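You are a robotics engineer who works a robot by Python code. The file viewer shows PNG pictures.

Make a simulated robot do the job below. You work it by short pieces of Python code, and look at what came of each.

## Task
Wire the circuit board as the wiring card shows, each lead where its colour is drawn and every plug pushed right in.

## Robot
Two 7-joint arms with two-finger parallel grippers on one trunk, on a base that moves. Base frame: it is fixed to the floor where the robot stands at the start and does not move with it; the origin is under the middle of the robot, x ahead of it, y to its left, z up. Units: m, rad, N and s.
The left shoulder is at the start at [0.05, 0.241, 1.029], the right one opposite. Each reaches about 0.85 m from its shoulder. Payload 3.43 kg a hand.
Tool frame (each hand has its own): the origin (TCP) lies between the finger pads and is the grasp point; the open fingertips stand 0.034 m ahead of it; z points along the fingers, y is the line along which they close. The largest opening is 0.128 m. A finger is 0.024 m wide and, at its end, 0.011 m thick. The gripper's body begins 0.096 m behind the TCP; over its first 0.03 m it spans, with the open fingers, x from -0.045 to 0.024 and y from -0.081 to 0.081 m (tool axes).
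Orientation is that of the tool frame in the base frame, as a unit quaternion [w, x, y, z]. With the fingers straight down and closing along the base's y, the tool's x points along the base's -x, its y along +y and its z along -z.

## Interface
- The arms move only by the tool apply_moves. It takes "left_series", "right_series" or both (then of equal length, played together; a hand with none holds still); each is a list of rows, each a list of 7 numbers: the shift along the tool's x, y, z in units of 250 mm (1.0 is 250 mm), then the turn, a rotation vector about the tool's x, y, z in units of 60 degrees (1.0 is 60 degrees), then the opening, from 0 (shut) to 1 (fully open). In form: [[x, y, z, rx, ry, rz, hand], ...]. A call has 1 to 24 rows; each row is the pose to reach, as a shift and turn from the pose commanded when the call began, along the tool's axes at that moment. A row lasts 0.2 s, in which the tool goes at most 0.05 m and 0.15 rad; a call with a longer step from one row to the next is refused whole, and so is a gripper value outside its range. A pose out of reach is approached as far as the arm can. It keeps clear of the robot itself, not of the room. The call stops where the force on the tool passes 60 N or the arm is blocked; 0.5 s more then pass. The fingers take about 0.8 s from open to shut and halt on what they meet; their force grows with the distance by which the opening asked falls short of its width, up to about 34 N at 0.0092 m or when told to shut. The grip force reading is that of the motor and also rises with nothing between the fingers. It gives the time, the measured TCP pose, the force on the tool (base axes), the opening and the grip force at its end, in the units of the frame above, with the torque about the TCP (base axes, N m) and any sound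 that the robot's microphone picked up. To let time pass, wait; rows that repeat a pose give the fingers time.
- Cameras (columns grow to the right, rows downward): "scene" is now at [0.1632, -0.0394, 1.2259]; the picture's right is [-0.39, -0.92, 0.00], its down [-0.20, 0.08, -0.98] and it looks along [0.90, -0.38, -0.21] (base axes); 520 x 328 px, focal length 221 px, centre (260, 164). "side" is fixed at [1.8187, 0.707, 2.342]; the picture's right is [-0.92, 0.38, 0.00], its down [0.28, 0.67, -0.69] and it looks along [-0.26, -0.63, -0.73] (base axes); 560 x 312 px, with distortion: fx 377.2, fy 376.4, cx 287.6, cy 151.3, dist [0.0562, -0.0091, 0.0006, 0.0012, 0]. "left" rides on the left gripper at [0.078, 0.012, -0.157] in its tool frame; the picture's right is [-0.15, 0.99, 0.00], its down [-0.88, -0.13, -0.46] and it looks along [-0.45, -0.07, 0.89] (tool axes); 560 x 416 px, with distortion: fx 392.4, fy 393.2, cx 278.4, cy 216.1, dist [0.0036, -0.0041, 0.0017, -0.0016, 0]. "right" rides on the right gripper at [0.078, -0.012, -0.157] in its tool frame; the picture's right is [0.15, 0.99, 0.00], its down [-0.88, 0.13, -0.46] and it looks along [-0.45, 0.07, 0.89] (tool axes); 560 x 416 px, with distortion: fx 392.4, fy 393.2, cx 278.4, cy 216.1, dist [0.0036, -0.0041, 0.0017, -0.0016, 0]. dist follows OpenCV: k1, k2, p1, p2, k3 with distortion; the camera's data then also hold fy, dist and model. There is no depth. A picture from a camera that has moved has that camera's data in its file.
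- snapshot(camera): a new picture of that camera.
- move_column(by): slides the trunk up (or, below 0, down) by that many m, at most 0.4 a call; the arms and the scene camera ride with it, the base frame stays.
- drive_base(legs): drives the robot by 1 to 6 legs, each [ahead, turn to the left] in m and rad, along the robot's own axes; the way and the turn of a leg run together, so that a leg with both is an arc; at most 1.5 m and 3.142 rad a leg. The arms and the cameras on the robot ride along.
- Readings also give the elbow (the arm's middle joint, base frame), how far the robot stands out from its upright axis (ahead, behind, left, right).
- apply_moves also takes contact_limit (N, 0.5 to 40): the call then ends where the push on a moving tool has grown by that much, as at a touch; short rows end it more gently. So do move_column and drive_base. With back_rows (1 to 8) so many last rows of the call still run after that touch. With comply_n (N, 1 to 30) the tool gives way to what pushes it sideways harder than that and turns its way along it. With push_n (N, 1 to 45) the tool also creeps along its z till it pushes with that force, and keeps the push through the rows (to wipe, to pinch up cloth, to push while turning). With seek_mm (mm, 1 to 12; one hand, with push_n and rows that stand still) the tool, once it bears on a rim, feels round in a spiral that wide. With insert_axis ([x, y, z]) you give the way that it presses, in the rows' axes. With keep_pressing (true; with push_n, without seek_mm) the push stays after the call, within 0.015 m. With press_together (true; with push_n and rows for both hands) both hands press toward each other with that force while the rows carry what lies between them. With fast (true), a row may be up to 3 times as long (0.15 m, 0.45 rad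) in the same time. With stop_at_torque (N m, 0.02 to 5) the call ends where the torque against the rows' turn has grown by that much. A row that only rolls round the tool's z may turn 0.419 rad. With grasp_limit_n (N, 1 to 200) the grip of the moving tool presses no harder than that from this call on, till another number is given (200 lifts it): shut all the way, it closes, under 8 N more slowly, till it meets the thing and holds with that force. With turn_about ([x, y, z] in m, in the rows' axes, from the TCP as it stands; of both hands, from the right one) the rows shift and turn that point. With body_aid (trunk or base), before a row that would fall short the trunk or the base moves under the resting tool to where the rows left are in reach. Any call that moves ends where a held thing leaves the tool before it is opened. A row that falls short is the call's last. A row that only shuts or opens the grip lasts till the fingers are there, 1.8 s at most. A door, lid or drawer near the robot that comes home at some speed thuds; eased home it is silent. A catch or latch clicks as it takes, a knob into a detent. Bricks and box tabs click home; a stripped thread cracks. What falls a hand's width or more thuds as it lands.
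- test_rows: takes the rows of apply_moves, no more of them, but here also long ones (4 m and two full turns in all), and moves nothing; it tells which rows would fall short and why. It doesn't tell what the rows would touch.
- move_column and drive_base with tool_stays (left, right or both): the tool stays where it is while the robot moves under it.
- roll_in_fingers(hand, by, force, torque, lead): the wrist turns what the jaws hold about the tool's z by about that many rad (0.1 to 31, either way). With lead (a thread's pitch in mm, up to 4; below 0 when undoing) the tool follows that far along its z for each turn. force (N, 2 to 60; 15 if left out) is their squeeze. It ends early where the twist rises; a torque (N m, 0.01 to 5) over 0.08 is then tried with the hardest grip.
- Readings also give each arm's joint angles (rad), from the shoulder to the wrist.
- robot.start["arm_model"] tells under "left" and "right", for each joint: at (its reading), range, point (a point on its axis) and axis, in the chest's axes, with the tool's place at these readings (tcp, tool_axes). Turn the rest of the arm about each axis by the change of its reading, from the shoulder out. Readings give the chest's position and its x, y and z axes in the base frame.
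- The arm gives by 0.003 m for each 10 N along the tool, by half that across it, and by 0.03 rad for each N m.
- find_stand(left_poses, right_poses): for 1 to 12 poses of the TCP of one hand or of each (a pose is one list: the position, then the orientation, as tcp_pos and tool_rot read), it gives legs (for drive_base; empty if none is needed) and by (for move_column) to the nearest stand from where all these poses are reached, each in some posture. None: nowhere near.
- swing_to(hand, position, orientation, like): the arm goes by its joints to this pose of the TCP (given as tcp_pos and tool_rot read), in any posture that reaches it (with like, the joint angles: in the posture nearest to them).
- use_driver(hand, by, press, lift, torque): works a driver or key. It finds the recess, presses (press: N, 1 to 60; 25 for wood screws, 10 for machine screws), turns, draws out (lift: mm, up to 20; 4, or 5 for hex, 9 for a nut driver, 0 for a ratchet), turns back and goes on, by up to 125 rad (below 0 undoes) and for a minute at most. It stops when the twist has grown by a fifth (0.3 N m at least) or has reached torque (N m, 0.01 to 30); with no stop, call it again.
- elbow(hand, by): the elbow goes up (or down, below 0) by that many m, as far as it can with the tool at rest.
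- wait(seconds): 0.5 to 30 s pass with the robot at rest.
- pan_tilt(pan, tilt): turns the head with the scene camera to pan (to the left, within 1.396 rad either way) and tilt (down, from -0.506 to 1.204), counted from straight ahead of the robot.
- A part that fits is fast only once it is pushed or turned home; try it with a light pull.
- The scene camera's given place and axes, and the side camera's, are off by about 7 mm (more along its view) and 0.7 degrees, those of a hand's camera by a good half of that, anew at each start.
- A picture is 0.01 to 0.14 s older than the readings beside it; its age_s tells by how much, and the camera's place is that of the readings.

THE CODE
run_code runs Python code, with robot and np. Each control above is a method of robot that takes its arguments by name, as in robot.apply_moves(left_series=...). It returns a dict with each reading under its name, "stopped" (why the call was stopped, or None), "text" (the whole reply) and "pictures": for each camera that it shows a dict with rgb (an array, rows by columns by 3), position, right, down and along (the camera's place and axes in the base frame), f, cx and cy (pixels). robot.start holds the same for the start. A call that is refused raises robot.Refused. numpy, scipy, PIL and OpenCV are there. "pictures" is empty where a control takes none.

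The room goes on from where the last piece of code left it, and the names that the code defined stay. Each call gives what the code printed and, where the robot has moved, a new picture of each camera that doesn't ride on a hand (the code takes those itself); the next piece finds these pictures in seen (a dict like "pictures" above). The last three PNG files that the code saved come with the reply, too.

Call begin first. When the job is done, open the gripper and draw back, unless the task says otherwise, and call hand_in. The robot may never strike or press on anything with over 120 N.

Request:
begin()

```text
The code runs in /workdir/runs/start0.
time: 0.0
left_tcp_pos: [0.3722, 0.0183, 0.9632]
left_tool_rot: [0.0, 0.0, 1.0, 0.0]
left_ft_force: [0.1, -0.4, 0.1]
left_moment: [0.02, 0.01, 0.01]
left_width: 0.1279
left_grasp_force: 0.1
left_joint angles: [1.833, 0.269, -1.312, 1.726, -1.26, 1.845, -1.607]
left_elbow: [0.3409, 0.3089, 1.1139]
right_tcp_pos: [0.3937, -0.4649, 1.0005]
right_tool_rot: [0.0, 0.0, 1.0, 0.0]
right_ft_force: [0.5, -0.8, -0.9]
right_moment: [0.01, 0.02, 0.0]
right_width: 0.128
right_grasp_force: 0.0
right_joint angles: [1.798, -0.195, 1.166, 1.566, 1.326, 2.011, 1.67]
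right_elbow: [0.3486, -0.1976, 1.1078]
trunk travel left (down, up): [-0.2, 0.201]
robot x, y, heading: [0.0009, 0.0002, 0.001]
stands out: [0.439, 0.28, 0.363, 0.546]
chest position: [-0.0003, -0.0007, 1.029]
chest axes: [[1.0, 0.0, 0.0], [0.0, 1.0, 0.0], [0.0, 0.0, 1.0]]
head pan, tilt: [-0.4, 0.216]
at 0 s; pictures: scene, side
```

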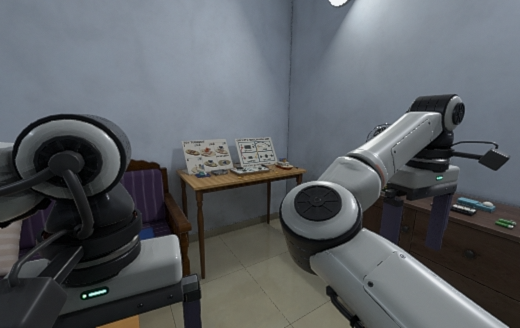

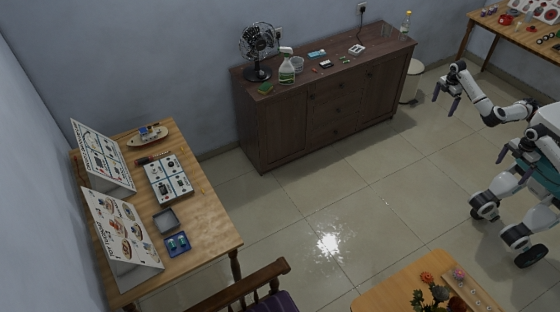

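```python
import numpy as np, cv2
from PIL import Image
print(robot.start.keys())
print(robot.start['text'] if 'text' in robot.start else '')
for k,v in robot.start['pictures'].items():
    print(k,{a:b for a,b in v.items() if a!='rgb'})
print(robot.start['arm_model'])
def save(img,name,scale=1,crop=None):
    im=Image.fromarray(np.asarray(img).astype(np.uint8))
    if crop: im=im.crop(crop)
    if scale!=1: im=im.resize((int(im.width*scale),int(im.height*scale)),Image.BICUBIC)
    im.save(name)
P=robot.start['pictures']
save(P['side']['rgb'],'a.png',4,(40,100,280,312))
save(P['scene']['rgb'],'b.png',5,(150,110,330,290))
```

```text
dict_keys(['stopped', 'text', 'time', 'left_tcp_pos', 'left_tool_rot', 'left_ft_force', 'left_moment', 'left_width', 'left_grasp_force', 'left_joint angles', 'left_elbow', 'right_tcp_pos', 'right_tool_rot', 'right_ft_force', 'right_moment', 'right_width', 'right_grasp_force', 'right_joint angles', 'right_elbow', 'trunk travel left (down, up)', 'robot x, y, heading', 'stands out', 'chest position', 'chest axes', 'head pan, tilt', 'pictures', 'arm_model'])
time: 0.0
left_tcp_pos: [0.3722, 0.0183, 0.9632]
left_tool_rot: [0.0, 0.0, 1.0, 0.0]
left_ft_force: [0.1, -0.4, 0.1]
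left_moment: [0.02, 0.01, 0.01]
left_width: 0.1279
left_grasp_force: 0.1
left_joint angles: [1.833, 0.269, -1.312, 1.726, -1.26, 1.845, -1.607]
left_elbow: [0.3409, 0.3089, 1.1139]
right_tcp_pos: [0.3937, -0.4649, 1.0005]
right_tool_rot: [0.0, 0.0, 1.0, 0.0]
right_ft_force: [0.5, -0.8, -0.9]
right_moment: [0.01, 0.02, 0.0]
right_width: 0.128
right_grasp_force: 0.0
right_joint angles: [1.798, -0.195, 1.166, 1.566, 1.326, 2.011, 1.67]
right_elbow: [0.3486, -0.1976, 1.1078]
trunk travel left (down, up): [-0.2, 0.201]
robot x, y, heading: [0.0009, 0.0002, 0.001]
stands out: [0.439, 0.28, 0.363, 0.546]
chest position: [-0.0003, -0.0007, 1.029]
chest axes: [[1.0, 0.0, 0.0], [0.0, 1.0, 0.0], [0.0, 0.0, 1.0]]
head pan, tilt: [-0.4, 0.216]
scene {'position': array([ 0.1632, -0.0394,  1.2259]), 'right': array([-0.3895, -0.921 ,  0.    ]), 'down': array([-0.1971,  0.0833, -0.9768]), 'along': array([ 0.8997, -0.3805, -0.214 ]), 'f': 220.8, 'cx': 260.0, 'cy': 164.0, 'age_s': 0.03}
right {'position': array([ 0.3174, -0.4781,  1.159 ]), 'right': array([-1.475e-01,  9.891e-01,  1.000e-04]), 'down': array([0.881 , 0.1314, 0.4545]), 'along': array([ 0.4495,  0.0671, -0.8907]), 'f': 392.4, 'cx': 278.4, 'cy': 216.1, 'fy': 393.2, 'dist': array([ 0.0036, -0.0041,  0.0017, -0.0016,  0.    ]), 'model': 'radial', 'age_s': 0.029}
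left {'position': array([0.2947, 0.0309, 1.1205]), 'right': array([ 0.1474,  0.9891, -0.0015]), 'down': array([ 0.8807, -0.1306,  0.4554]), 'along': array([ 0.4502, -0.0684, -0.8903]), 'f': 392.4, 'cx': 278.4, 'cy': 216.1, 'fy': 393.2, 'dist': array([ 0.0036, -0.0041,  0.0017, -0.0016,  0.    ]), 'model': 'radial', 'age_s': 0.029}
side {'position': array([1.8187, 0.707 , 2.342 ]), 'right': array([-0.9238,  0.3829,  0.    ]), 'down': array([ 0.2789,  0.6728, -0.6852]), 'along': array([-0.2624, -0.633 , -0.7283]), 'f': 377.2, 'cx': 287.6, 'cy': 151.3, 'fy': 376.4, 'dist': array([ 0.0562, -0.0091,  0.0006,  0.0012,  0.    ]), 'model': 'radial', 'age_s': 0.035}
{'left': {'at': [1.8319, 0.26948, -1.31301, 1.72631, -1.26013, 1.84446, -1.60832], 'range': [[-1.15192, 2.96706], [-0.40143, 2.56563], [-2.56563, 2.56563], [0.03491, 2.51327], [-2.86234, 2.86234], [-2.00713, 2.00713], [-3.00197, 3.00197]], 'point': [[0.05, 0.1767, 0.0], [0.05, 0.2411, 0.0], [0.1366, 0.2659, 0.0231], [0.3423, 0.305, 0.0834], [0.3648, 0.2151, 0.1152], [0.3723, 0.0188, 0.1704], [0.3723, 0.0188, 0.1154]], 'axis': [[0.0, -1.0, 0.0], [-0.2581, 0.0, 0.9661], [-0.9313, -0.2662, -0.2488], [0.3152, -0.2457, -0.9167], [-0.0365, 0.962, -0.2705], [0.9993, 0.0379, 0.0], [0.0, 0.0002, 1.0]], 'slides': [False, False, False, False, False, False, False], 'tcp': [0.3723, 0.0188, -0.0656], 'tool_axes': [[-1.0, -0.0004, 0.0], [-0.0004, 1.0, -0.0002], [0.0, -0.0002, -1.0]]}, 'right': {'at': [1.79786, -0.1953, 1.16623, 1.56573, 1.32662, 2.00992, 1.67011], 'range': [[-1.15192, 2.96706], [-0.40143, 2.56563], [-2.56563, 2.56563], [0.03491, 2.51327], [-2.86234, 2.86234], [-2.00713, 2.00713], [-3.00197, 3.00197]], 'point': [[0.05, -0.1768, 0.0], [0.05, -0.2412, 0.0], [0.1389, -0.2231, 0.0205], [0.348, -0.199, 0.0769], [0.3758, -0.2815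, 0.1221], [0.3941, -0.4653, 0.2088], [0.3941, -0.4653, 0.1538]], 'axis': [[0.0, -1.0, 0.0], [0.2251, 0.0, -0.9743], [0.9558, 0.1941, 0.2208], [0.2814, -0.3862, -0.8784], [0.0901, -0.9008, 0.4249], [0.995, 0.0994, -0.0002], [-0.0003, 0.0004, -1.0]], 'slides': [False, False, False, False, False, False, False], 'tcp': [0.3941, -0.4652, -0.0272], 'tool_axes': [[-1.0, -0.0002, 0.0003], [-0.0002, 1.0, 0.0004], [-0.0003, 0.0004, -1.0]]}}
at 0 s; pictures: a.png, b.png
```

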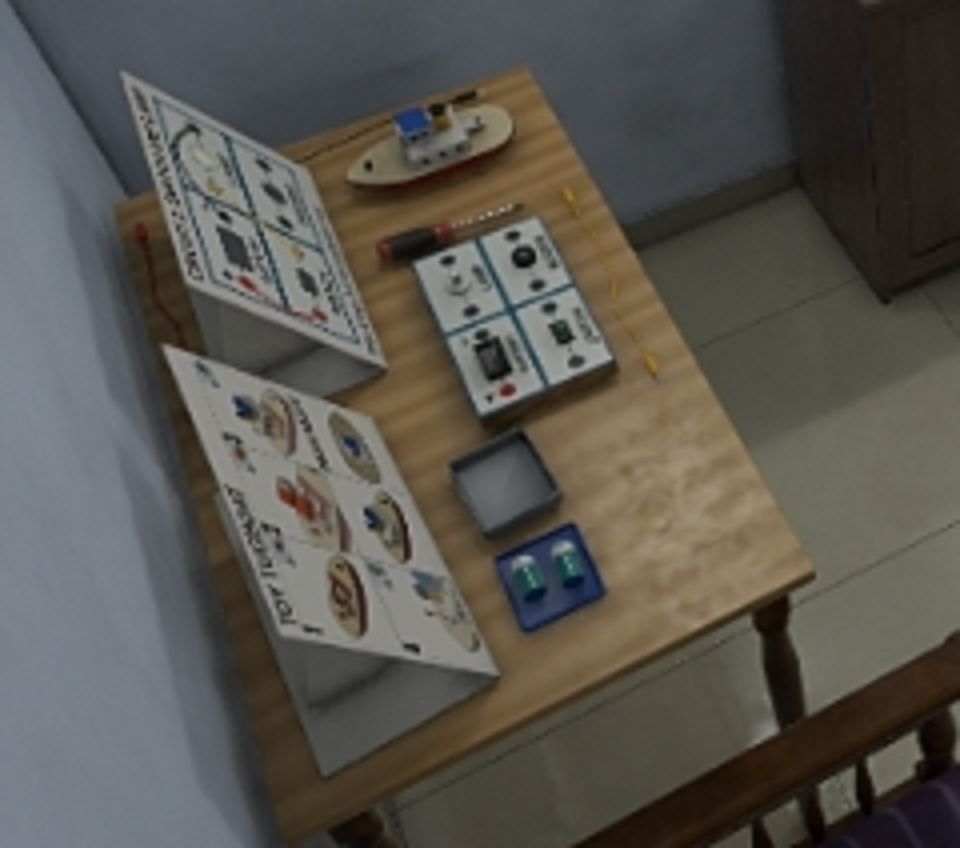

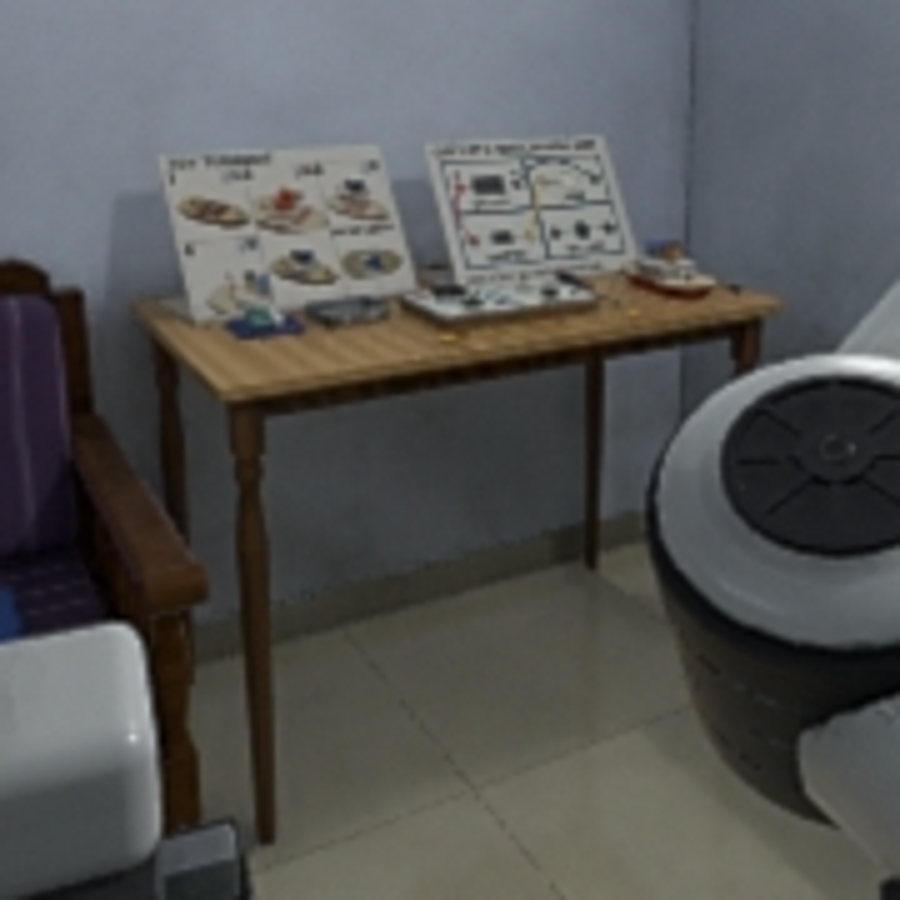

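```python
def Kd(c):
    K=np.array([[c['f'],0,c['cx']],[0,c.get('fy',c['f']),c['cy']],[0,0,1.]])
    d=np.array(c.get('dist',np.zeros(5)),float)
    return K,d
def Rc(c):
    M=np.array([c['right'],c['down'],c['along']],float).T
    u,s,vt=np.linalg.svd(M); return u@vt
def ray(c,u,v):
    K,d=Kd(c)
    p=cv2.undistortPoints(np.array([[[u,v]]],float),K,d)[0,0]
    r=Rc(c)@np.array([p[0],p[1],1.]); return np.array(c['position'],float),r/np.linalg.norm(r)
def onz(c,u,v,z):
    o,r=ray(c,u,v); return o+r*(z-o[2])/r[2]
def proj(c,P):
    K,d=Kd(c); P=np.atleast_2d(np.array(P,float))
    q=(P-np.array(c['position']))@Rc(c)
    return cv2.projectPoints(q,np.zeros(3),np.zeros(3),K,d)[0][:,0]
def tri(obs):
    A=np.zeros((3,3));b=np.zeros(3);rs=[]
    for c,u,v in obs:
        o,r=ray(c,u,v);M=np.eye(3)-np.outer(r,r);A+=M;b+=M@o;rs.append((o,M))
    p=np.linalg.solve(A,b)
    return p,[round(float(np.linalg.norm(M@(p-o))),4) for o,M in rs]
np.set_printoptions(precision=4,suppress=True,linewidth=160)
S=P['side'];C=P['scene']
sa=lambda u,v:(S,40+u/4,100+v/4)
sb=lambda u,v:(C,150+u/5,110+v/5)
print('FL',tri([sa(815,572),sb(225,392)]))
print('FR',tri([sa(527,68),sb(783,303)]))
print('BL',tri([sa(283,840),sb(135,303)]))
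for n,(u,v) in dict(FL=(815,572),FR=(527,68),BL=(283,840),BR=(115,208),board_fl=(615,365),board_fr=(540,217),board_bl=(483,415),board_br=(412,265),y1=(652,368),y2=(568,195),blk=(470,97),red=(142,232)).items():
    print(n,onz(*sa(u,v),0.75))
for n,(u,v) in dict(cab1=(262,175),cab2=(393,118),stool=(410,102),wall=(200,160)).items(): print(n,onz(S,u,v,0))
for n,(u,v) in dict(arm1=(288,262),ctab=(352,300),ctab2=(430,248),ctab3=(500,310)).items(): print(n,onz(S,u,v,0.6),onz(S,u,v,0.42))
save(S['rgb'],'a.png',2.5)
save(C['rgb'],'b.png',2.5)
```

```text
FL (array([ 1.6619, -0.1993,  0.745 ]), [0.0101, 0.0101])
FR (array([ 1.8098, -1.2134,  0.744 ]), [0.0166, 0.0166])
BL (array([ 2.2549, -0.1159,  0.7441]), [0.0144, 0.0144])
FL [ 1.6626 -0.208   0.75  ]
FR [ 1.8062 -1.2316  0.75  ]
BL [ 2.2564 -0.129   0.75  ]
BR [ 2.3991 -1.1497  0.75  ]
board_fl [ 1.8112 -0.5989  0.75  ]
board_fr [ 1.8501 -0.9024  0.75  ]
board_bl [ 1.9831 -0.5848  0.75  ]
board_br [ 2.0302 -0.8788  0.75  ]
y1 [ 1.7677 -0.5754  0.75  ]
y2 [ 1.8044 -0.9307  0.75  ]
blk [ 1.8997 -1.1971  0.75  ]
red [ 2.3661 -1.0858  0.75  ]
cab1 [ 1.2657 -1.165   0.    ]
cab2 [-0.0873 -1.347   0.    ]
stool [-0.3656 -1.4813  0.    ]
wall [ 1.6868 -1.5159  0.    ]
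arm1 [ 1.478  -0.1104  0.6   ] [ 1.4428 -0.1948  0.42  ]
ctab [1.2779 0.1727 0.6   ] [1.222  0.1175 0.42  ]
ctab2 [0.7838 0.0899 0.6   ] [0.6769 0.0261 0.42  ]
ctab3 [0.6899 0.4537 0.6   ] [0.5732 0.4275 0.42  ]
at 0 s; pictures: a.png, b.png
```

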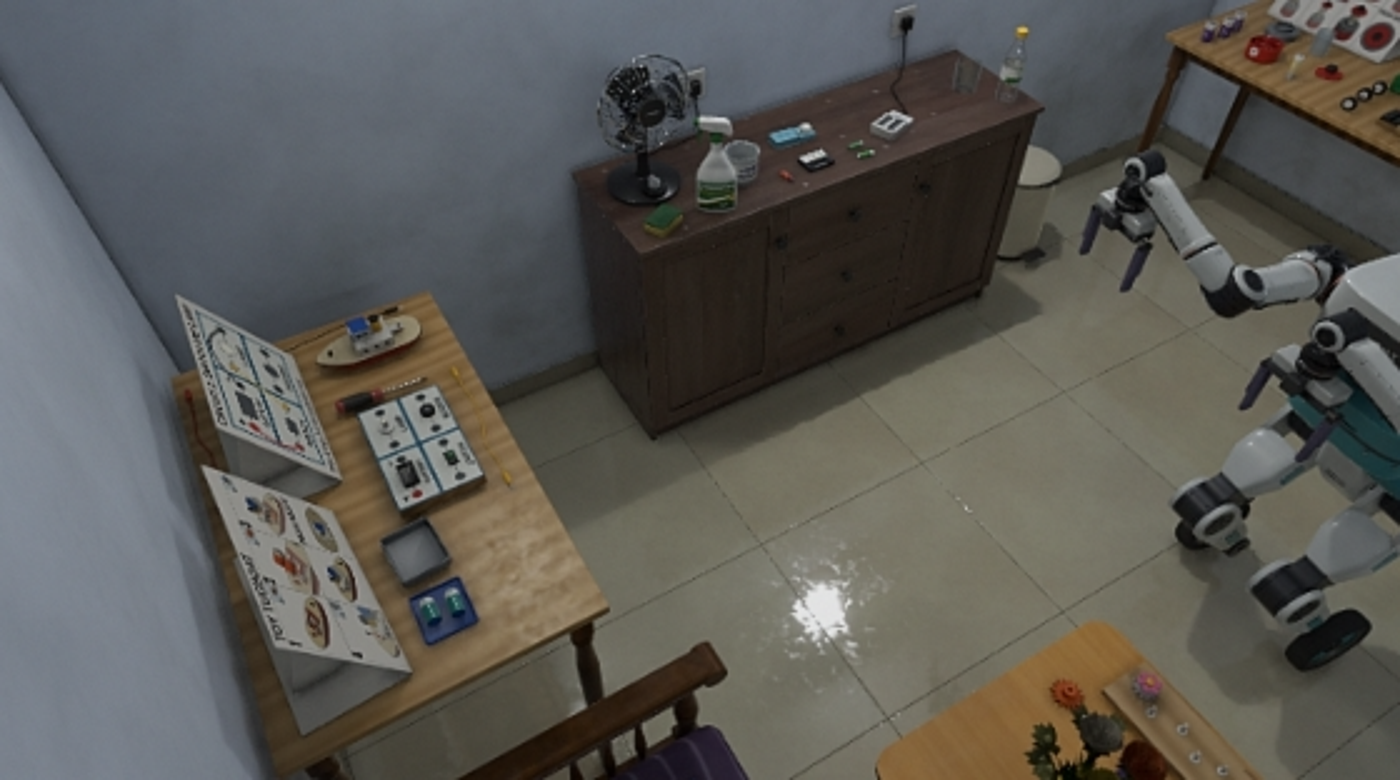

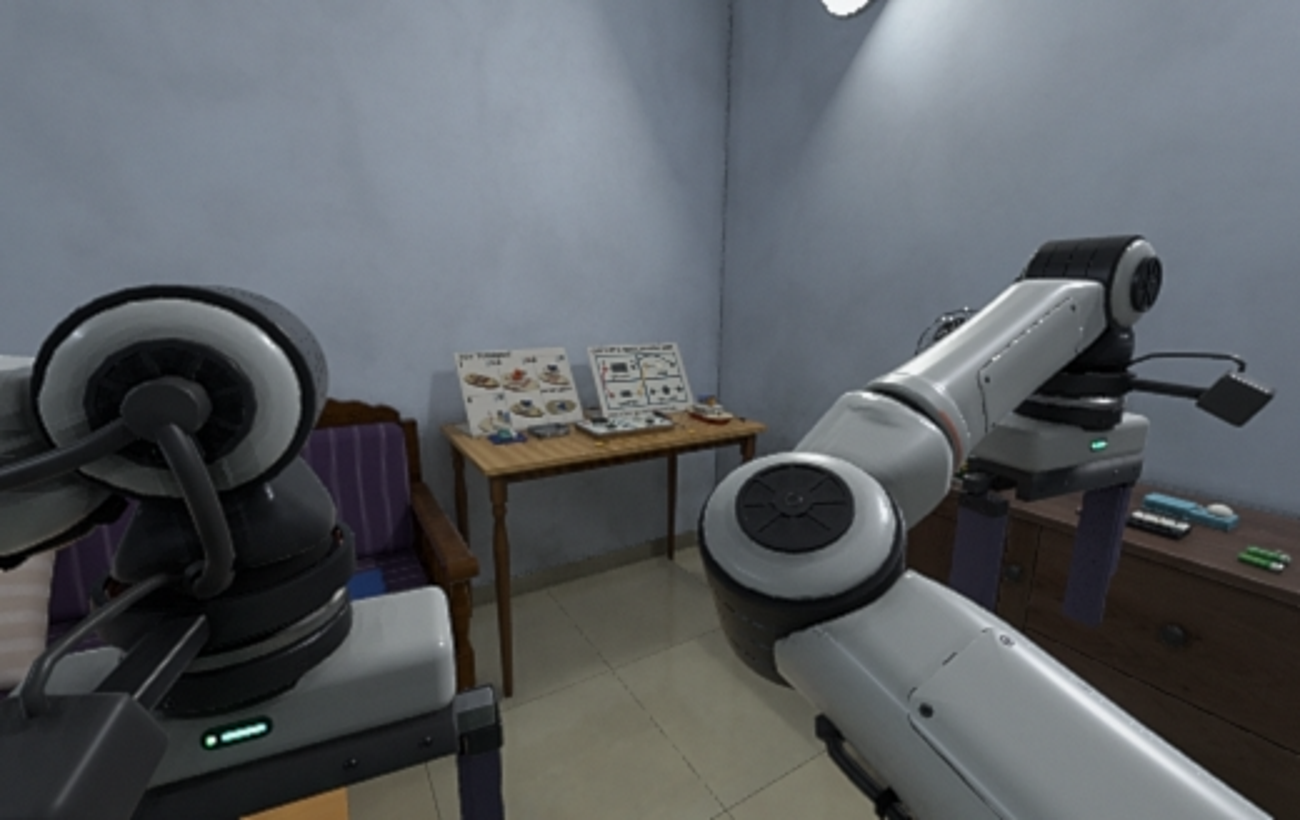

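```python
from scipy.spatial.transform import Rotation as Rot
ST=dict(robot.start)
def upd(r):
    for k,v in r.items():
        if k not in('pictures',): ST[k]=v
    return r
def q2R(q): return Rot.from_quat([q[1],q[2],q[3],q[0]]).as_matrix()
def R2q(R):
    q=Rot.from_matrix(R).as_quat(); return [float(q[3]),float(q[0]),float(q[1]),float(q[2])]
def pose(h): return np.array(ST[h+'_tcp_pos'],float),q2R(ST[h+'_tool_rot'])
GR={'left':1.0,'right':1.0}
def rows_to(h,p,R=None,g=None,step=0.04,astep=0.12,n=None,frm=None):
    p0,R0=frm if frm else pose(h)
    if R is None:R=R0
    if p is None:p=p0
    d=R0.T@(np.array(p)-p0); rv=Rot.from_matrix(R0.T@R).as_rotvec()
    if n is None: n=max(1,int(np.ceil(np.linalg.norm(d)/step)),int(np.ceil(np.linalg.norm(rv)/astep)))
    g=GR[h] if g is None else g
    return [[*map(float,d*(i/n)/0.25),*map(float,rv*(i/n)/(np.pi/3)),float(g)] for i in range(1,n+1)]
def brief(h,r=None):
    p,R=pose(h)
    print(h,'t',ST['time'],'p',p,'z',R[:,2],'y',R[:,1],'F',ST[h+'_ft_force'],'w',ST[h+'_width'],'gf',ST[h+'_grasp_force'],'stop',r['stopped'] if r else None)
    if r:
        for l in r['text'].split('\n'):
            if not any(l.startswith(k) for k in ('time','left_','right_','trunk travel','robot x','stands out','chest ','head pan')) and not l.startswith('at '): print('   >',l)
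def go(h,p=None,R=None,g=None,step=0.04,astep=0.12,hold=0,quiet=False,**kw):
    if R is None:R=pose(h)[1]
    if p is None:p=pose(h)[0]
    for it in range(6):
        rows=rows_to(h,p,R,g,step,astep)
        last=len(rows)+hold<=24
        rows=(rows+[rows[-1]]*hold) if last else rows[:24]
        r=upd(robot.apply_moves(**{h+'_series':rows},**kw))
        if g is not None: GR[h]=g
        if last or r['stopped']: break
    if not quiet or r['stopped']: brief(h,r)
    return r
def snap(c):
    r=robot.snapshot(camera=c); upd({k:v for k,v in r.items() if k not in ('stopped','text')})
    return r['pictures'][c]
def Rz(a): return Rot.from_rotvec([0,0,a]).as_matrix()
RD=np.diag([-1.,1,-1])
r=go('right',[0.36,-0.26,1.02])
print(r['text']); print(r['pictures'].keys())
r=go('left',[0.36,0.2,1.02])
r=upd(robot.pan_tilt(pan=-0.6,tilt=0.6))
print(r['text'])
```

```text
right t 3.1 p [ 0.3707 -0.3193  1.0159] z [ 0.    -0.002 -1.   ] y [ 0.     1.    -0.002] F [-0.5, -0.8, -0.4] w 0.128 gf 0.0 stop None
   > right hand out of reach, approached as far as the arm can: row 5 (row 5: the arm would meet the robot's body; short by 0.026 m and 0.0 rad)
   > right joints allow a turn about the tool's z of: [0.0, -5.411]
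time: 3.1
left_tcp_pos: [0.3721, 0.0179, 0.9633]
left_tool_rot: [0.0, 0.0, 1.0, 0.0]
left_ft_force: [0.4, -0.1, 0.5]
left_moment: [0.02, 0.01, 0.02]
left_width: 0.1279
left_grasp_force: 0.1
left_joint angles: [1.833, 0.269, -1.312, 1.726, -1.26, 1.845, -1.609]
left_elbow: [0.3409, 0.3089, 1.1139]
right_tcp_pos: [0.3707, -0.3193, 1.0159]
right_tool_rot: [0.0, 0.0, 1.0, -0.001]
right_ft_force: [-0.5, -0.8, -0.4]
right_moment: [0.01, -0.02, 0.0]
right_width: 0.128
right_grasp_force: 0.0
right_joint angles: [2.911, -0.353, 2.555, 1.857, 0.433, 1.307, 2.477]
right_elbow: [0.1313, -0.1476, 1.3158]
right hand out of reach, approached as far as the arm can: row 5 (row 5: the arm would meet the robot's body; short by 0.026 m and 0.0 rad)
right joints allow a turn about the tool's z of: [0.0, -5.411]
trunk travel left (down, up): [-0.2, 0.201]
robot x, y, heading: [0.0009, 0.0002, 0.001]
stands out: [0.419, 0.28, 0.363, 0.401]
chest position: [-0.0003, -0.0009, 1.0288]
chest axes: [[1.0, -0.0001, 0.0], [0.0001, 1.0, 0.0003], [0.0, -0.0003, 1.0]]
head pan, tilt: [-0.4, 0.216]
dict_keys([])
left t 4.6 p [0.3598 0.2022 1.0188] z [-0.    -0.004 -1.   ] y [ 0.002  1.    -0.004] F [-0.1, -0.4, 0.9] w 0.1279 gf 0.0 stop None
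   > left joints allow a turn about the tool's z of: [1.047, -5.411]
time: 5.7
left_tcp_pos: [0.3598, 0.2022, 1.0188]
left_tool_rot: [0.0, 0.0, 1.0, 0.0]
left_ft_force: [0.4, 0.8, -1.0]
left_moment: [0.04, -0.04, 0.01]
left_width: 0.1279
left_grasp_force: 0.0
left_joint angles: [2.152, 0.829, -1.511, 1.909, -1.018, 1.881, -1.96]
left_elbow: [0.2373, 0.4551, 1.1548]
right_tcp_pos: [0.3706, -0.3195, 1.0162]
right_tool_rot: [0.0, 0.0, 1.0, 0.0]
right_ft_force: [-0.1, 0.1, 0.6]
right_moment: [0.0, 0.0, 0.0]
right_width: 0.128
right_grasp_force: 0.0
right_joint angles: [2.911, -0.351, 2.555, 1.859, 0.435, 1.304, 2.475]
right_elbow: [0.1334, -0.1458, 1.3127]
trunk travel left (down, up): [-0.2, 0.201]
robot x, y, heading: [0.0009, 0.0002, 0.001]
stands out: [0.418, 0.28, 0.517, 0.401]
chest position: [-0.0009, 0.0001, 1.0305]
chest axes: [[1.0, 0.0, 0.0], [0.0, 1.0, 0.0], [0.0, 0.0, 1.0]]
head pan, tilt: [-0.525, 0.452]
cut short: leg 1
at 6 s; pictures: scene, side
```

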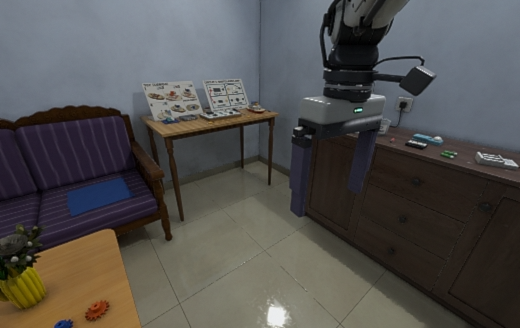

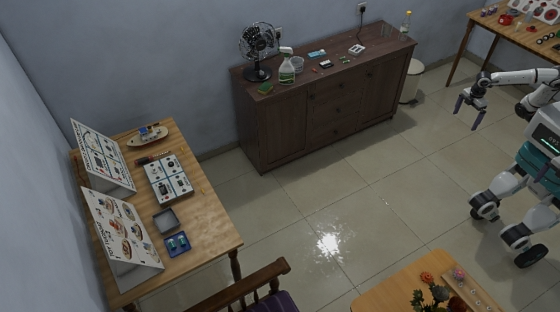

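```python
try:
    r=upd(robot.swing_to(hand='right',position=[0.38,-0.13,1.02],orientation=[0,0,1,0],like=[2.0,0.55,1.4,1.8,1.15,1.85,1.8]))
    print(r['text'])
except robot.Refused as e: print('refused',e)
r=upd(robot.pan_tilt(pan=-0.7,tilt=0.7))
print(ST['head pan, tilt'],r['stopped'])
```

```text
refused it found no way there; nothing moved
[-0.525, 0.452] None
at 7 s; pictures: scene, side
```

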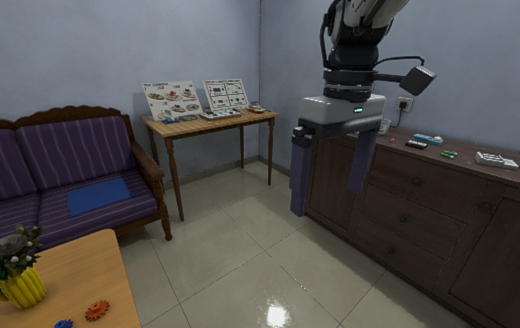

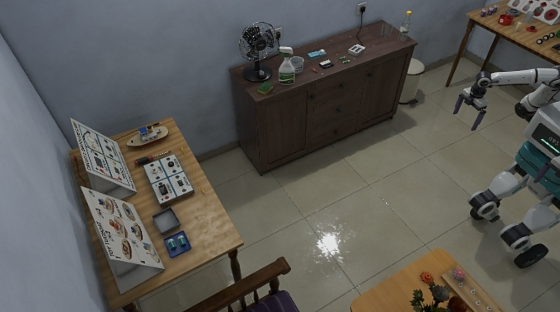

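```python
AM=robot.start['arm_model']
def fk(h,q):
    m=AM[h];R=np.eye(3);t=np.zeros(3);pts=[]
    for i in range(7):
        a=np.array(m['axis'][i],float);a/=np.linalg.norm(a);p=np.array(m['point'][i])
        pts.append(R@p+t)
        Ri=Rot.from_rotvec(a*(q[i]-m['at'][i])).as_matrix()
        t=R@(p-Ri@p)+t;R=R@Ri
    return R@np.array(m['tcp'])+t,R@np.array(m['tool_axes']).T,np.array(pts)
print(fk('right',[2.0,0.55,-1.4,1.8,-1.15,1.85,-1.8]))
print(fk('right',ST['right_joint angles'])[:2])
try:
    r=upd(robot.swing_to(hand='right',position=[0.38,-0.13,1.02],orientation=[0,0,1,0],like=[2.0,0.55,-1.4,1.8,-1.15,1.85,-1.8]))
    print(r['text'])
except robot.Refused as e: print('refused',e)
```

```text
(array([ 0.3883, -0.1131, -0.0263]), array([[-0.9992,  0.0044,  0.0406],
       [ 0.0042,  1.    , -0.0063],
       [-0.0406, -0.0062, -0.9992]]), array([[ 0.05  , -0.1768,  0.    ],
       [ 0.05  , -0.2412,  0.    ],
       [ 0.1221, -0.2898,  0.033 ],
       [ 0.2983, -0.3864,  0.1173],
       [ 0.3356, -0.3028,  0.1526],
       [ 0.3787, -0.1116,  0.2095],
       [ 0.3809, -0.112 ,  0.1545]]))
(array([ 0.3701, -0.3199, -0.0146]), array([[-1.    ,  0.0002, -0.0002],
       [ 0.0002,  1.    ,  0.0016],
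       [ 0.0002,  0.0016, -1.    ]]))
refused it found no way there; nothing moved
at 7 s; pictures: scene, side
```

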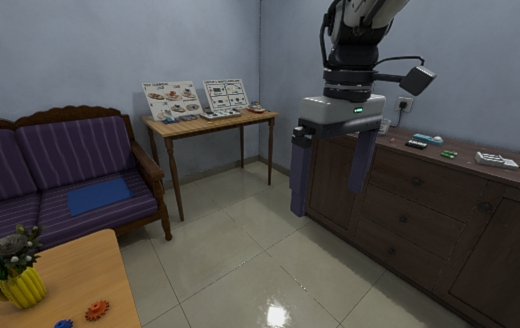

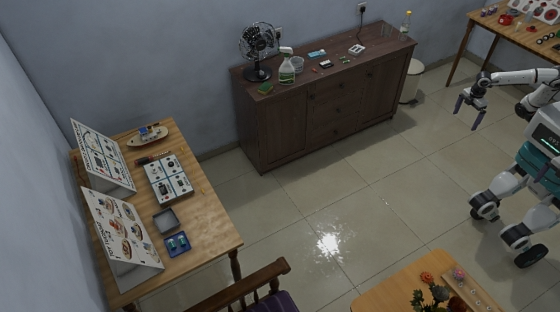

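```python
r=go('right',[0.43,-0.46,1.01],RD)
print(ST['right_joint angles'],ST['right_elbow'])
for q in ([1.0,0.2,0,1.2,0,0,0],[0.8,0.2,0,1.2,0,0.5,0],[1.2,0.2,0,1.0,0,1.2,0],[1.4,0.2,0,0.8,0,1.8,0],[1.4,0.2,0,0.8,0,-1.8,0]):
    p,R,pts=fk('right',q);print(q,p+[0,0,1.03],R[:,2],R[:,0],pts[3])
```

```text
right t 8.6 p [ 0.4307 -0.4598  1.0103] z [ 0.  0. -1.] y [0. 1. 0.] F [0.1, -0.2, -0.1] w 0.128 gf 0.0 stop None
   > right joints allow a turn about the tool's z of: [1.047, -5.411]
[2.532, -0.084, 2.213, 1.415, 0.529, 1.412, 2.238] [0.2361, -0.2316, 1.2727]
[1.0, 0.2, 0, 1.2, 0, 0, 0] [ 0.7581 -0.3448  1.1842] [ 0.8024 -0.0718  0.5924] [ 0.5729 -0.1851 -0.7984] [ 0.3164 -0.3027 -0.1474]
[0.8, 0.2, 0, 1.2, 0, 0.5, 0] [ 0.7029 -0.3218  1.1297] [0.6003 0.0258 0.7994] [ 0.787  -0.1969 -0.5847] [ 0.2819 -0.3027 -0.1974]
[1.2, 0.2, 0, 1.0, 0, 1.2, 0] [ 0.5338 -0.3105  1.3273] [-0.2447  0.1171  0.9625] [ 0.9518 -0.1604  0.2614] [ 0.3404 -0.3027 -0.0915]
[1.4, 0.2, 0, 0.8, 0, 1.8, 0] [ 0.4282 -0.3068  1.3127] [-0.74    0.1703  0.6507] [ 0.6435 -0.1022  0.7586] [ 0.3528 -0.3027 -0.032 ]
[1.4, 0.2, 0, 0.8, 0, -1.8, 0] [ 0.6923 -0.3723  0.9422] [ 0.3789 -0.1074 -0.9192] [-0.9045  0.1671 -0.3923] [ 0.3528 -0.3027 -0.032 ]
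at 9 s; pictures: scene, side
```

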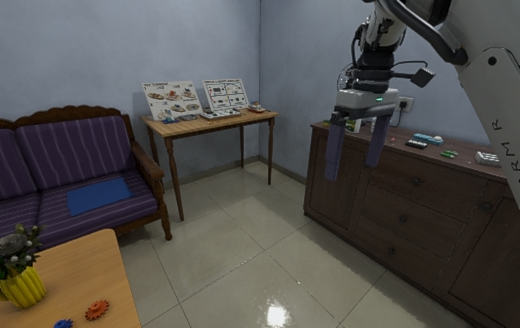

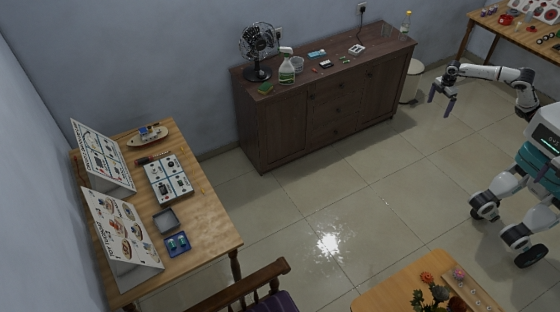

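```python
def chest(): return np.array(ST['chest position']),np.array(ST['chest axes']).T
def fkw(h,q):
    c,A=chest();p,R,pts=fk(h,q);return c+A@p,A@R,c+pts@A.T
def swingq(h,q):
    p,R,_=fkw(h,q)
    try:
        r=upd(robot.swing_to(hand=h,position=[float(x) for x in p],orientation=R2q(R),like=[float(x) for x in q]))
        print('swing ok',ST[h+'_joint angles'],ST[h+'_tcp_pos'],r['stopped']);return True
    except robot.Refused as e:
        print('refused',e);return False
W=[[1.9,0.2,1.6,1.3,0.5,1.2,1.6],[1.3,0.25,0.7,1.2,0.3,0.8,0.7],[1.1,0.3,0,1.2,0,0.5,0],[1.5,0.5,-0.8,1.5,-0.6,1.1,-0.9],[2.0,0.55,-1.4,1.8,-1.15,1.85,-1.8]]
for q in W: print(fkw('right',q)[0],fkw('right',q)[1][:,2])
for q in W:
    if not swingq('right',q): break
```

```text
[ 0.2357 -0.7162  0.9661] [-0.5957 -0.4063 -0.6929]
[ 0.3819 -0.6787  1.3026] [-0.39   -0.6217  0.6792]
[ 0.6359 -0.3614  1.3204] [0.3401 0.0383 0.9396]
[0.4182 0.0174 1.2212] [-0.2742  0.9616  0.0097]
[ 0.3889 -0.1133  1.0014] [ 0.0406 -0.0063 -0.9992]
swing ok [1.894, 0.201, 1.595, 1.297, 0.51, 1.204, 1.6] [0.236, -0.7164, 0.9659] None
swing ok [2.351, 0.239, 2.421, 1.196, 1.168, -1.635, -1.702] [0.3818, -0.6784, 1.3024] None
swing ok [2.101, -0.194, 2.299, 1.197, -2.56, 1.611, 0.356] [0.6353, -0.3608, 1.3208] None
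swing ok [2.0, 0.667, -1.597, 1.499, 0.162, 1.002, -1.429] [0.4182, 0.0184, 1.2212] None
swing ok [2.094, 0.555, -1.513, 1.792, -1.096, 1.782, -1.84] [0.3885, -0.1131, 1.0037] None
at 34 s; pictures: scene, side
```

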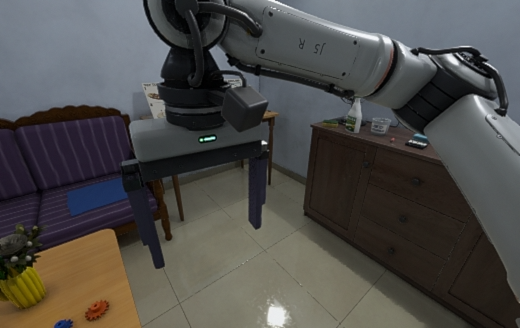

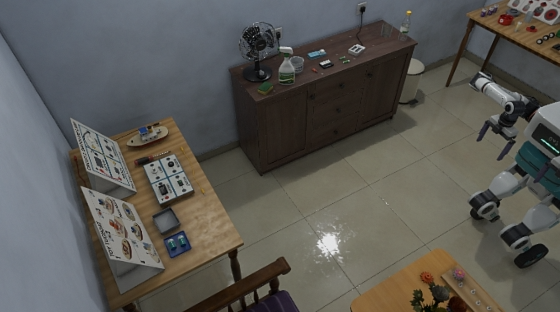

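```python
r=go('left',[0.38,0.15,1.02],RD)
r=upd(robot.pan_tilt(pan=0,tilt=0.6)); print(ST['head pan, tilt'])
r=upd(robot.move_column(by=0.12)); print(r['stopped'],ST['stands out'])
r=upd(robot.drive_base(legs=[[0,-0.813],[0.8,0],[0.35,0.95]]))
print(r['text'])
```

```text
left t 34.5 p [0.3803 0.1486 1.021 ] z [-0.002  0.002 -1.   ] y [-0.002  1.     0.002] F [0.1, -0.5, -0.5] w 0.1279 gf 0.1 stop None
   > left joints allow a turn about the tool's z of: [1.047, -5.411]
[0.0, 0.599]
None [0.43, 0.28, 0.473, 0.447]
time: 47.0
left_tcp_pos: [1.2265, -0.4956, 1.1407]
left_tool_rot: [-0.001, -0.066, 0.998, -0.001]
left_ft_force: [-0.5, 0.3, 0.5]
left_moment: [0.01, 0.05, 0.02]
left_width: 0.1279
left_grasp_force: 0.1
left_joint angles: [2.154, 0.653, -1.543, 1.796, -1.021, 1.824, -1.92]
left_elbow: [1.0765, -0.2466, 1.2922]
right_tcp_pos: [1.2682, -0.753, 1.1241]
right_tool_rot: [0.019, -0.062, 0.998, -0.003]
right_ft_force: [0.2, 0.3, 0.2]
right_moment: [0.02, 0.03, -0.02]
right_width: 0.128
right_grasp_force: 0.0
right_joint angles: [2.093, 0.555, -1.511, 1.791, -1.094, 1.784, -1.838]
right_elbow: [1.2057, -1.0393, 1.2841]
trunk travel left (down, up): [-0.321, 0.08]
robot x, y, heading: [0.8668, -0.6898, 0.133]
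stands out: [0.43, 0.28, 0.473, 0.446]
chest position: [0.8683, -0.6922, 1.1492]
chest axes: [[0.9914, 0.131, 0.0001], [-0.131, 0.9914, 0.0], [-0.0001, 0.0, 1.0]]
head pan, tilt: [0.0, 0.599]
at 47 s; pictures: scene, side
```

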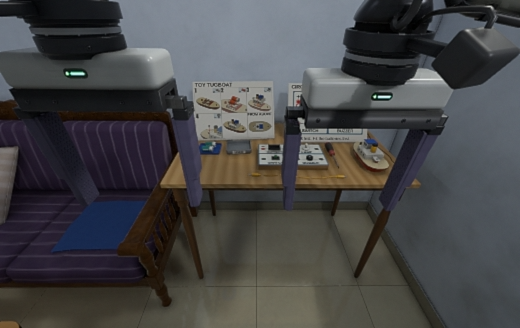

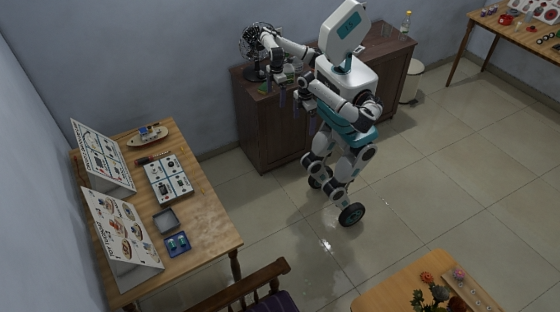

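```python
TH=0.137
RR=Rz(TH)
def room(p): return RR.T@np.array(p,float)
def base(p): return RR@np.array(p,float)
for z in (0.75,0.8,0.85,0.9): print(z,room(onz(S,258,102,z)),room(onz(S,257,74,z)),room(onz(S,287,82,z)))
for z in (1.0,1.05,1.1,1.15): print(z,room(onz(S,259,42,z)),room(onz(S,287,48,z)))
r=upd(robot.drive_base(legs=[[0.1,0],[0.2,-0.45],[0.2,0.454]]))
print(r['stopped'],ST['robot x, y, heading'],room(ST['chest position']))
```

```text
0.75 [ 1.0834 -1.3256  0.75  ] [ 0.9452 -1.6087  0.75  ] [ 0.8076 -1.4181  0.75  ]
0.8 [ 1.109  -1.2698  0.8   ] [ 0.9751 -1.5439  0.8   ] [ 0.8419 -1.3594  0.8   ]
0.85 [ 1.1345 -1.214   0.85  ] [ 1.005  -1.4792  0.85  ] [ 0.8761 -1.3006  0.85  ]
0.9 [ 1.1601 -1.1582  0.9   ] [ 1.035  -1.4145  0.9   ] [ 0.9104 -1.2419  0.9   ]
1.0 [ 0.9171 -1.6012  1.    ] [ 0.7928 -1.4432  1.    ]
1.05 [ 0.9537 -1.5247  1.05  ] [ 0.8339 -1.3725  1.05  ]
1.1 [ 0.9902 -1.4482  1.1   ] [ 0.8751 -1.3019  1.1   ]
1.15 [ 1.0268 -1.3717  1.15  ] [ 0.9163 -1.2313  1.15  ]
None [1.3596, -0.7154, 0.131] [ 1.2509 -0.8951  1.1511]
at 51 s; pictures: scene, side
```

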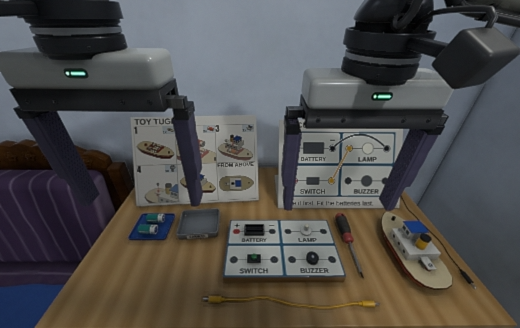

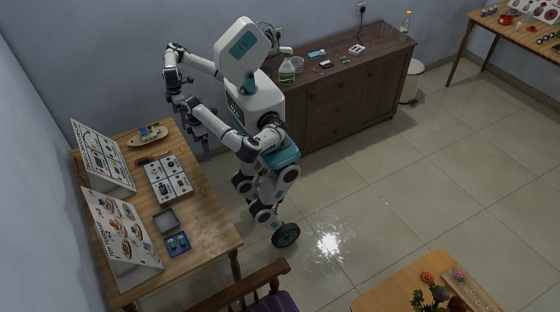

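```python
cl=snap('left');cr=snap('right')
save(cl['rgb'],'a.png',2);save(cr['rgb'],'b.png',2);save(seen['scene']['rgb'],'c.png',3.5,(120,100,490,328))
```

```text
at 51 s; pictures: a.png, b.png, c.png
```

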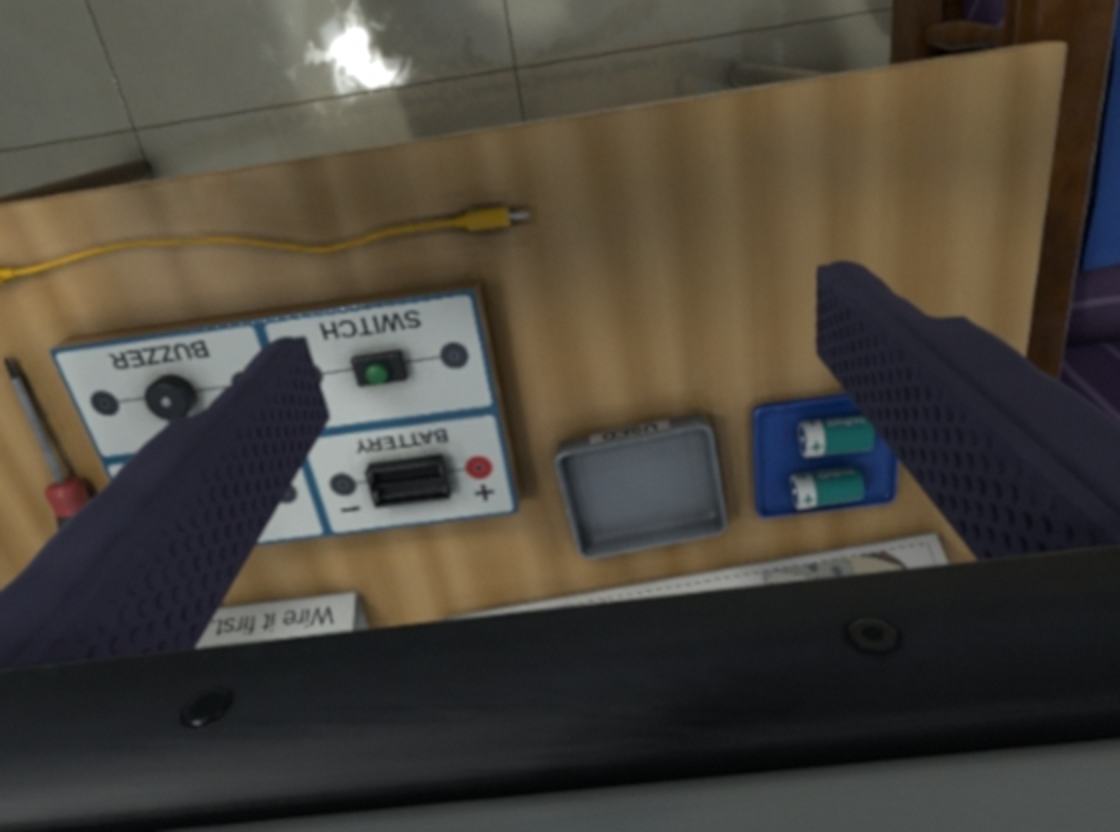

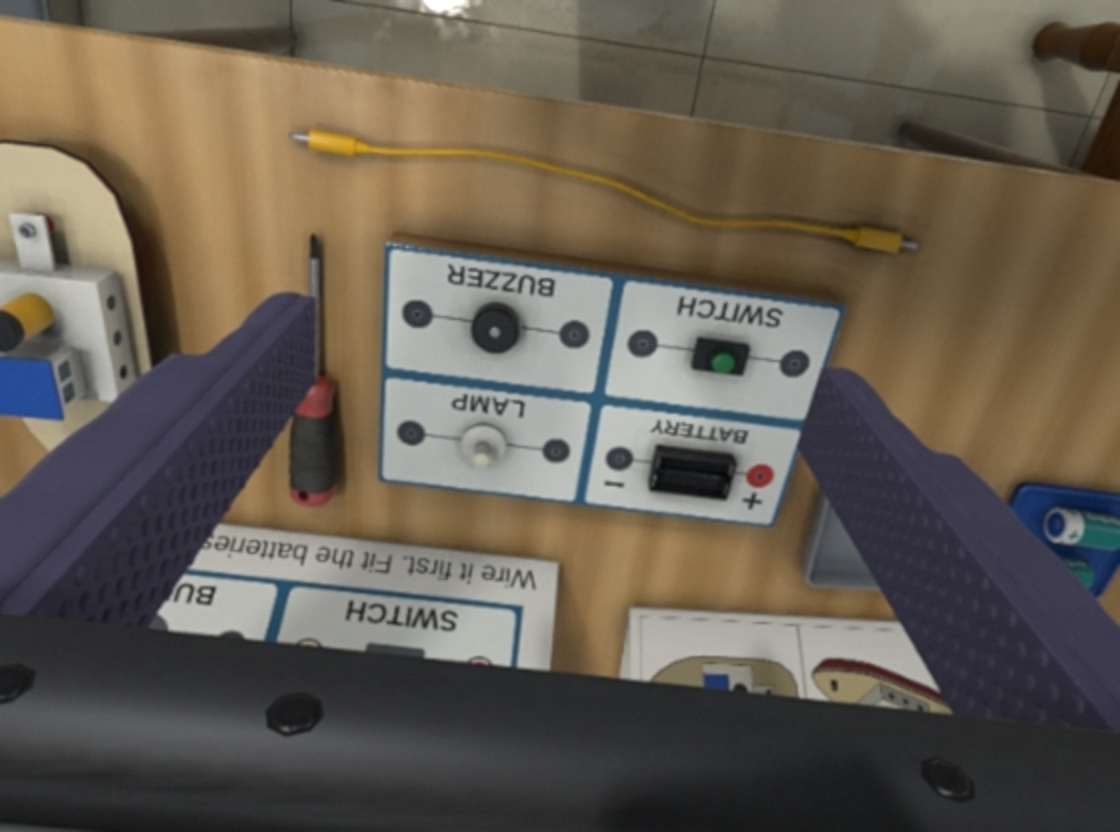

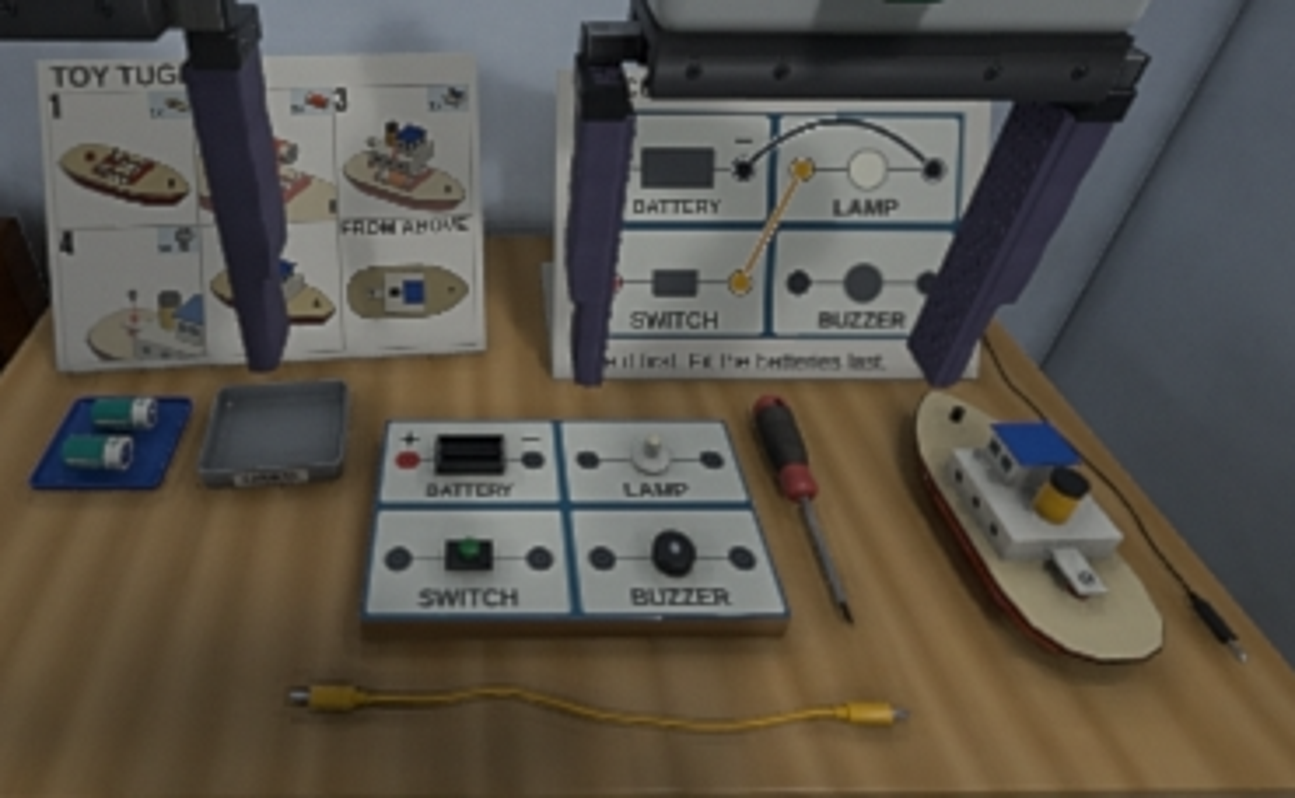

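```python
def Ry(a): return Rot.from_rotvec([0,a,0]).as_matrix()
def Rx(a): return Rot.from_rotvec([a,0,0]).as_matrix()
def ori(yaw=0,tilt=0):
    # tilt>0: fingers lean toward heading 'yaw' (room frame), degrees
    return RR@Rz(np.radians(yaw))@Ry(-np.radians(tilt))@RD
def gor(h,p,yaw=0,tilt=0,**kw): return go(h,base(p),ori(yaw,tilt),**kw)
def brief(h,r=None):
    p,R=pose(h)
    print(h,'t',ST['time'],'p',room(p),'z',room(R[:,2]),'y',room(R[:,1]),'F',room(ST[h+'_ft_force']).round(1),'w',ST[h+'_width'],'gf',ST[h+'_grasp_force'],'q',ST[h+'_joint angles'],'elb',room(ST[h+'_elbow']).round(3),'stop',r['stopped'] if r else None)
    if r:
        for l in r['text'].split('\n'):
            if not any(l.startswith(k) for k in ('time','left_','right_','trunk travel','robot x','stands out','chest ','head pan','left joints allow','right joints allow')) and not l.startswith('at '): print('   >',l)
brief('right');brief('left')
gor('left',[1.64,-0.62,1.14],0,0)
gor('right',[1.78,-1.12,1.10],0,25)
c1=snap('right');save(np.rot90(c1['rgb'],2),'a.png',2)
```

```text
right t 51.1 p [ 1.6368 -1.01    1.1251] z [ 0.0374 -0.0088 -0.9993] y [ 0.0111  0.9999 -0.0084] F [-1.   0.2 -1. ] w 0.128 gf 0.1 q [2.093, 0.555, -1.51, 1.791, -1.094, 1.785, -1.838] elb [ 1.533 -1.284  1.287] stop None
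left t 51.1 p [ 1.629  -0.7474  1.1421] z [ 0.0001  0.002  -1.    ] y [0.0009 1.     0.002 ] F [0.9 0.2 0. ] w 0.1279 gf 0.1 q [2.152, 0.651, -1.541, 1.796, -1.021, 1.824, -1.918] elb [ 1.512 -0.481  1.291] stop None
left t 52.4 p [ 1.6407 -0.6219  1.1396] z [-0.0001 -0.002  -1.    ] y [ 0.0029  1.     -0.002 ] F [ 0.9 -0.3  0.1] w 0.1279 gf 0.0 q [2.241, 0.967, -1.676, 1.805, -1.08, 1.908, -2.239] elb [ 1.452 -0.414  1.267] stop None
right t 53.9 p [ 1.7809 -1.1199  1.1008] z [ 0.4192  0.0011 -0.9079] y [-0.0024  1.      0.0001] F [ 0.3 -1.  -0.1] w 0.128 gf 0.0 q [1.99, 0.826, -1.583, 1.775, -1.585, 1.548, -2.197] elb [ 1.502 -1.354  1.241] stop None
at 54 s; pictures: scene, side, a.png
```

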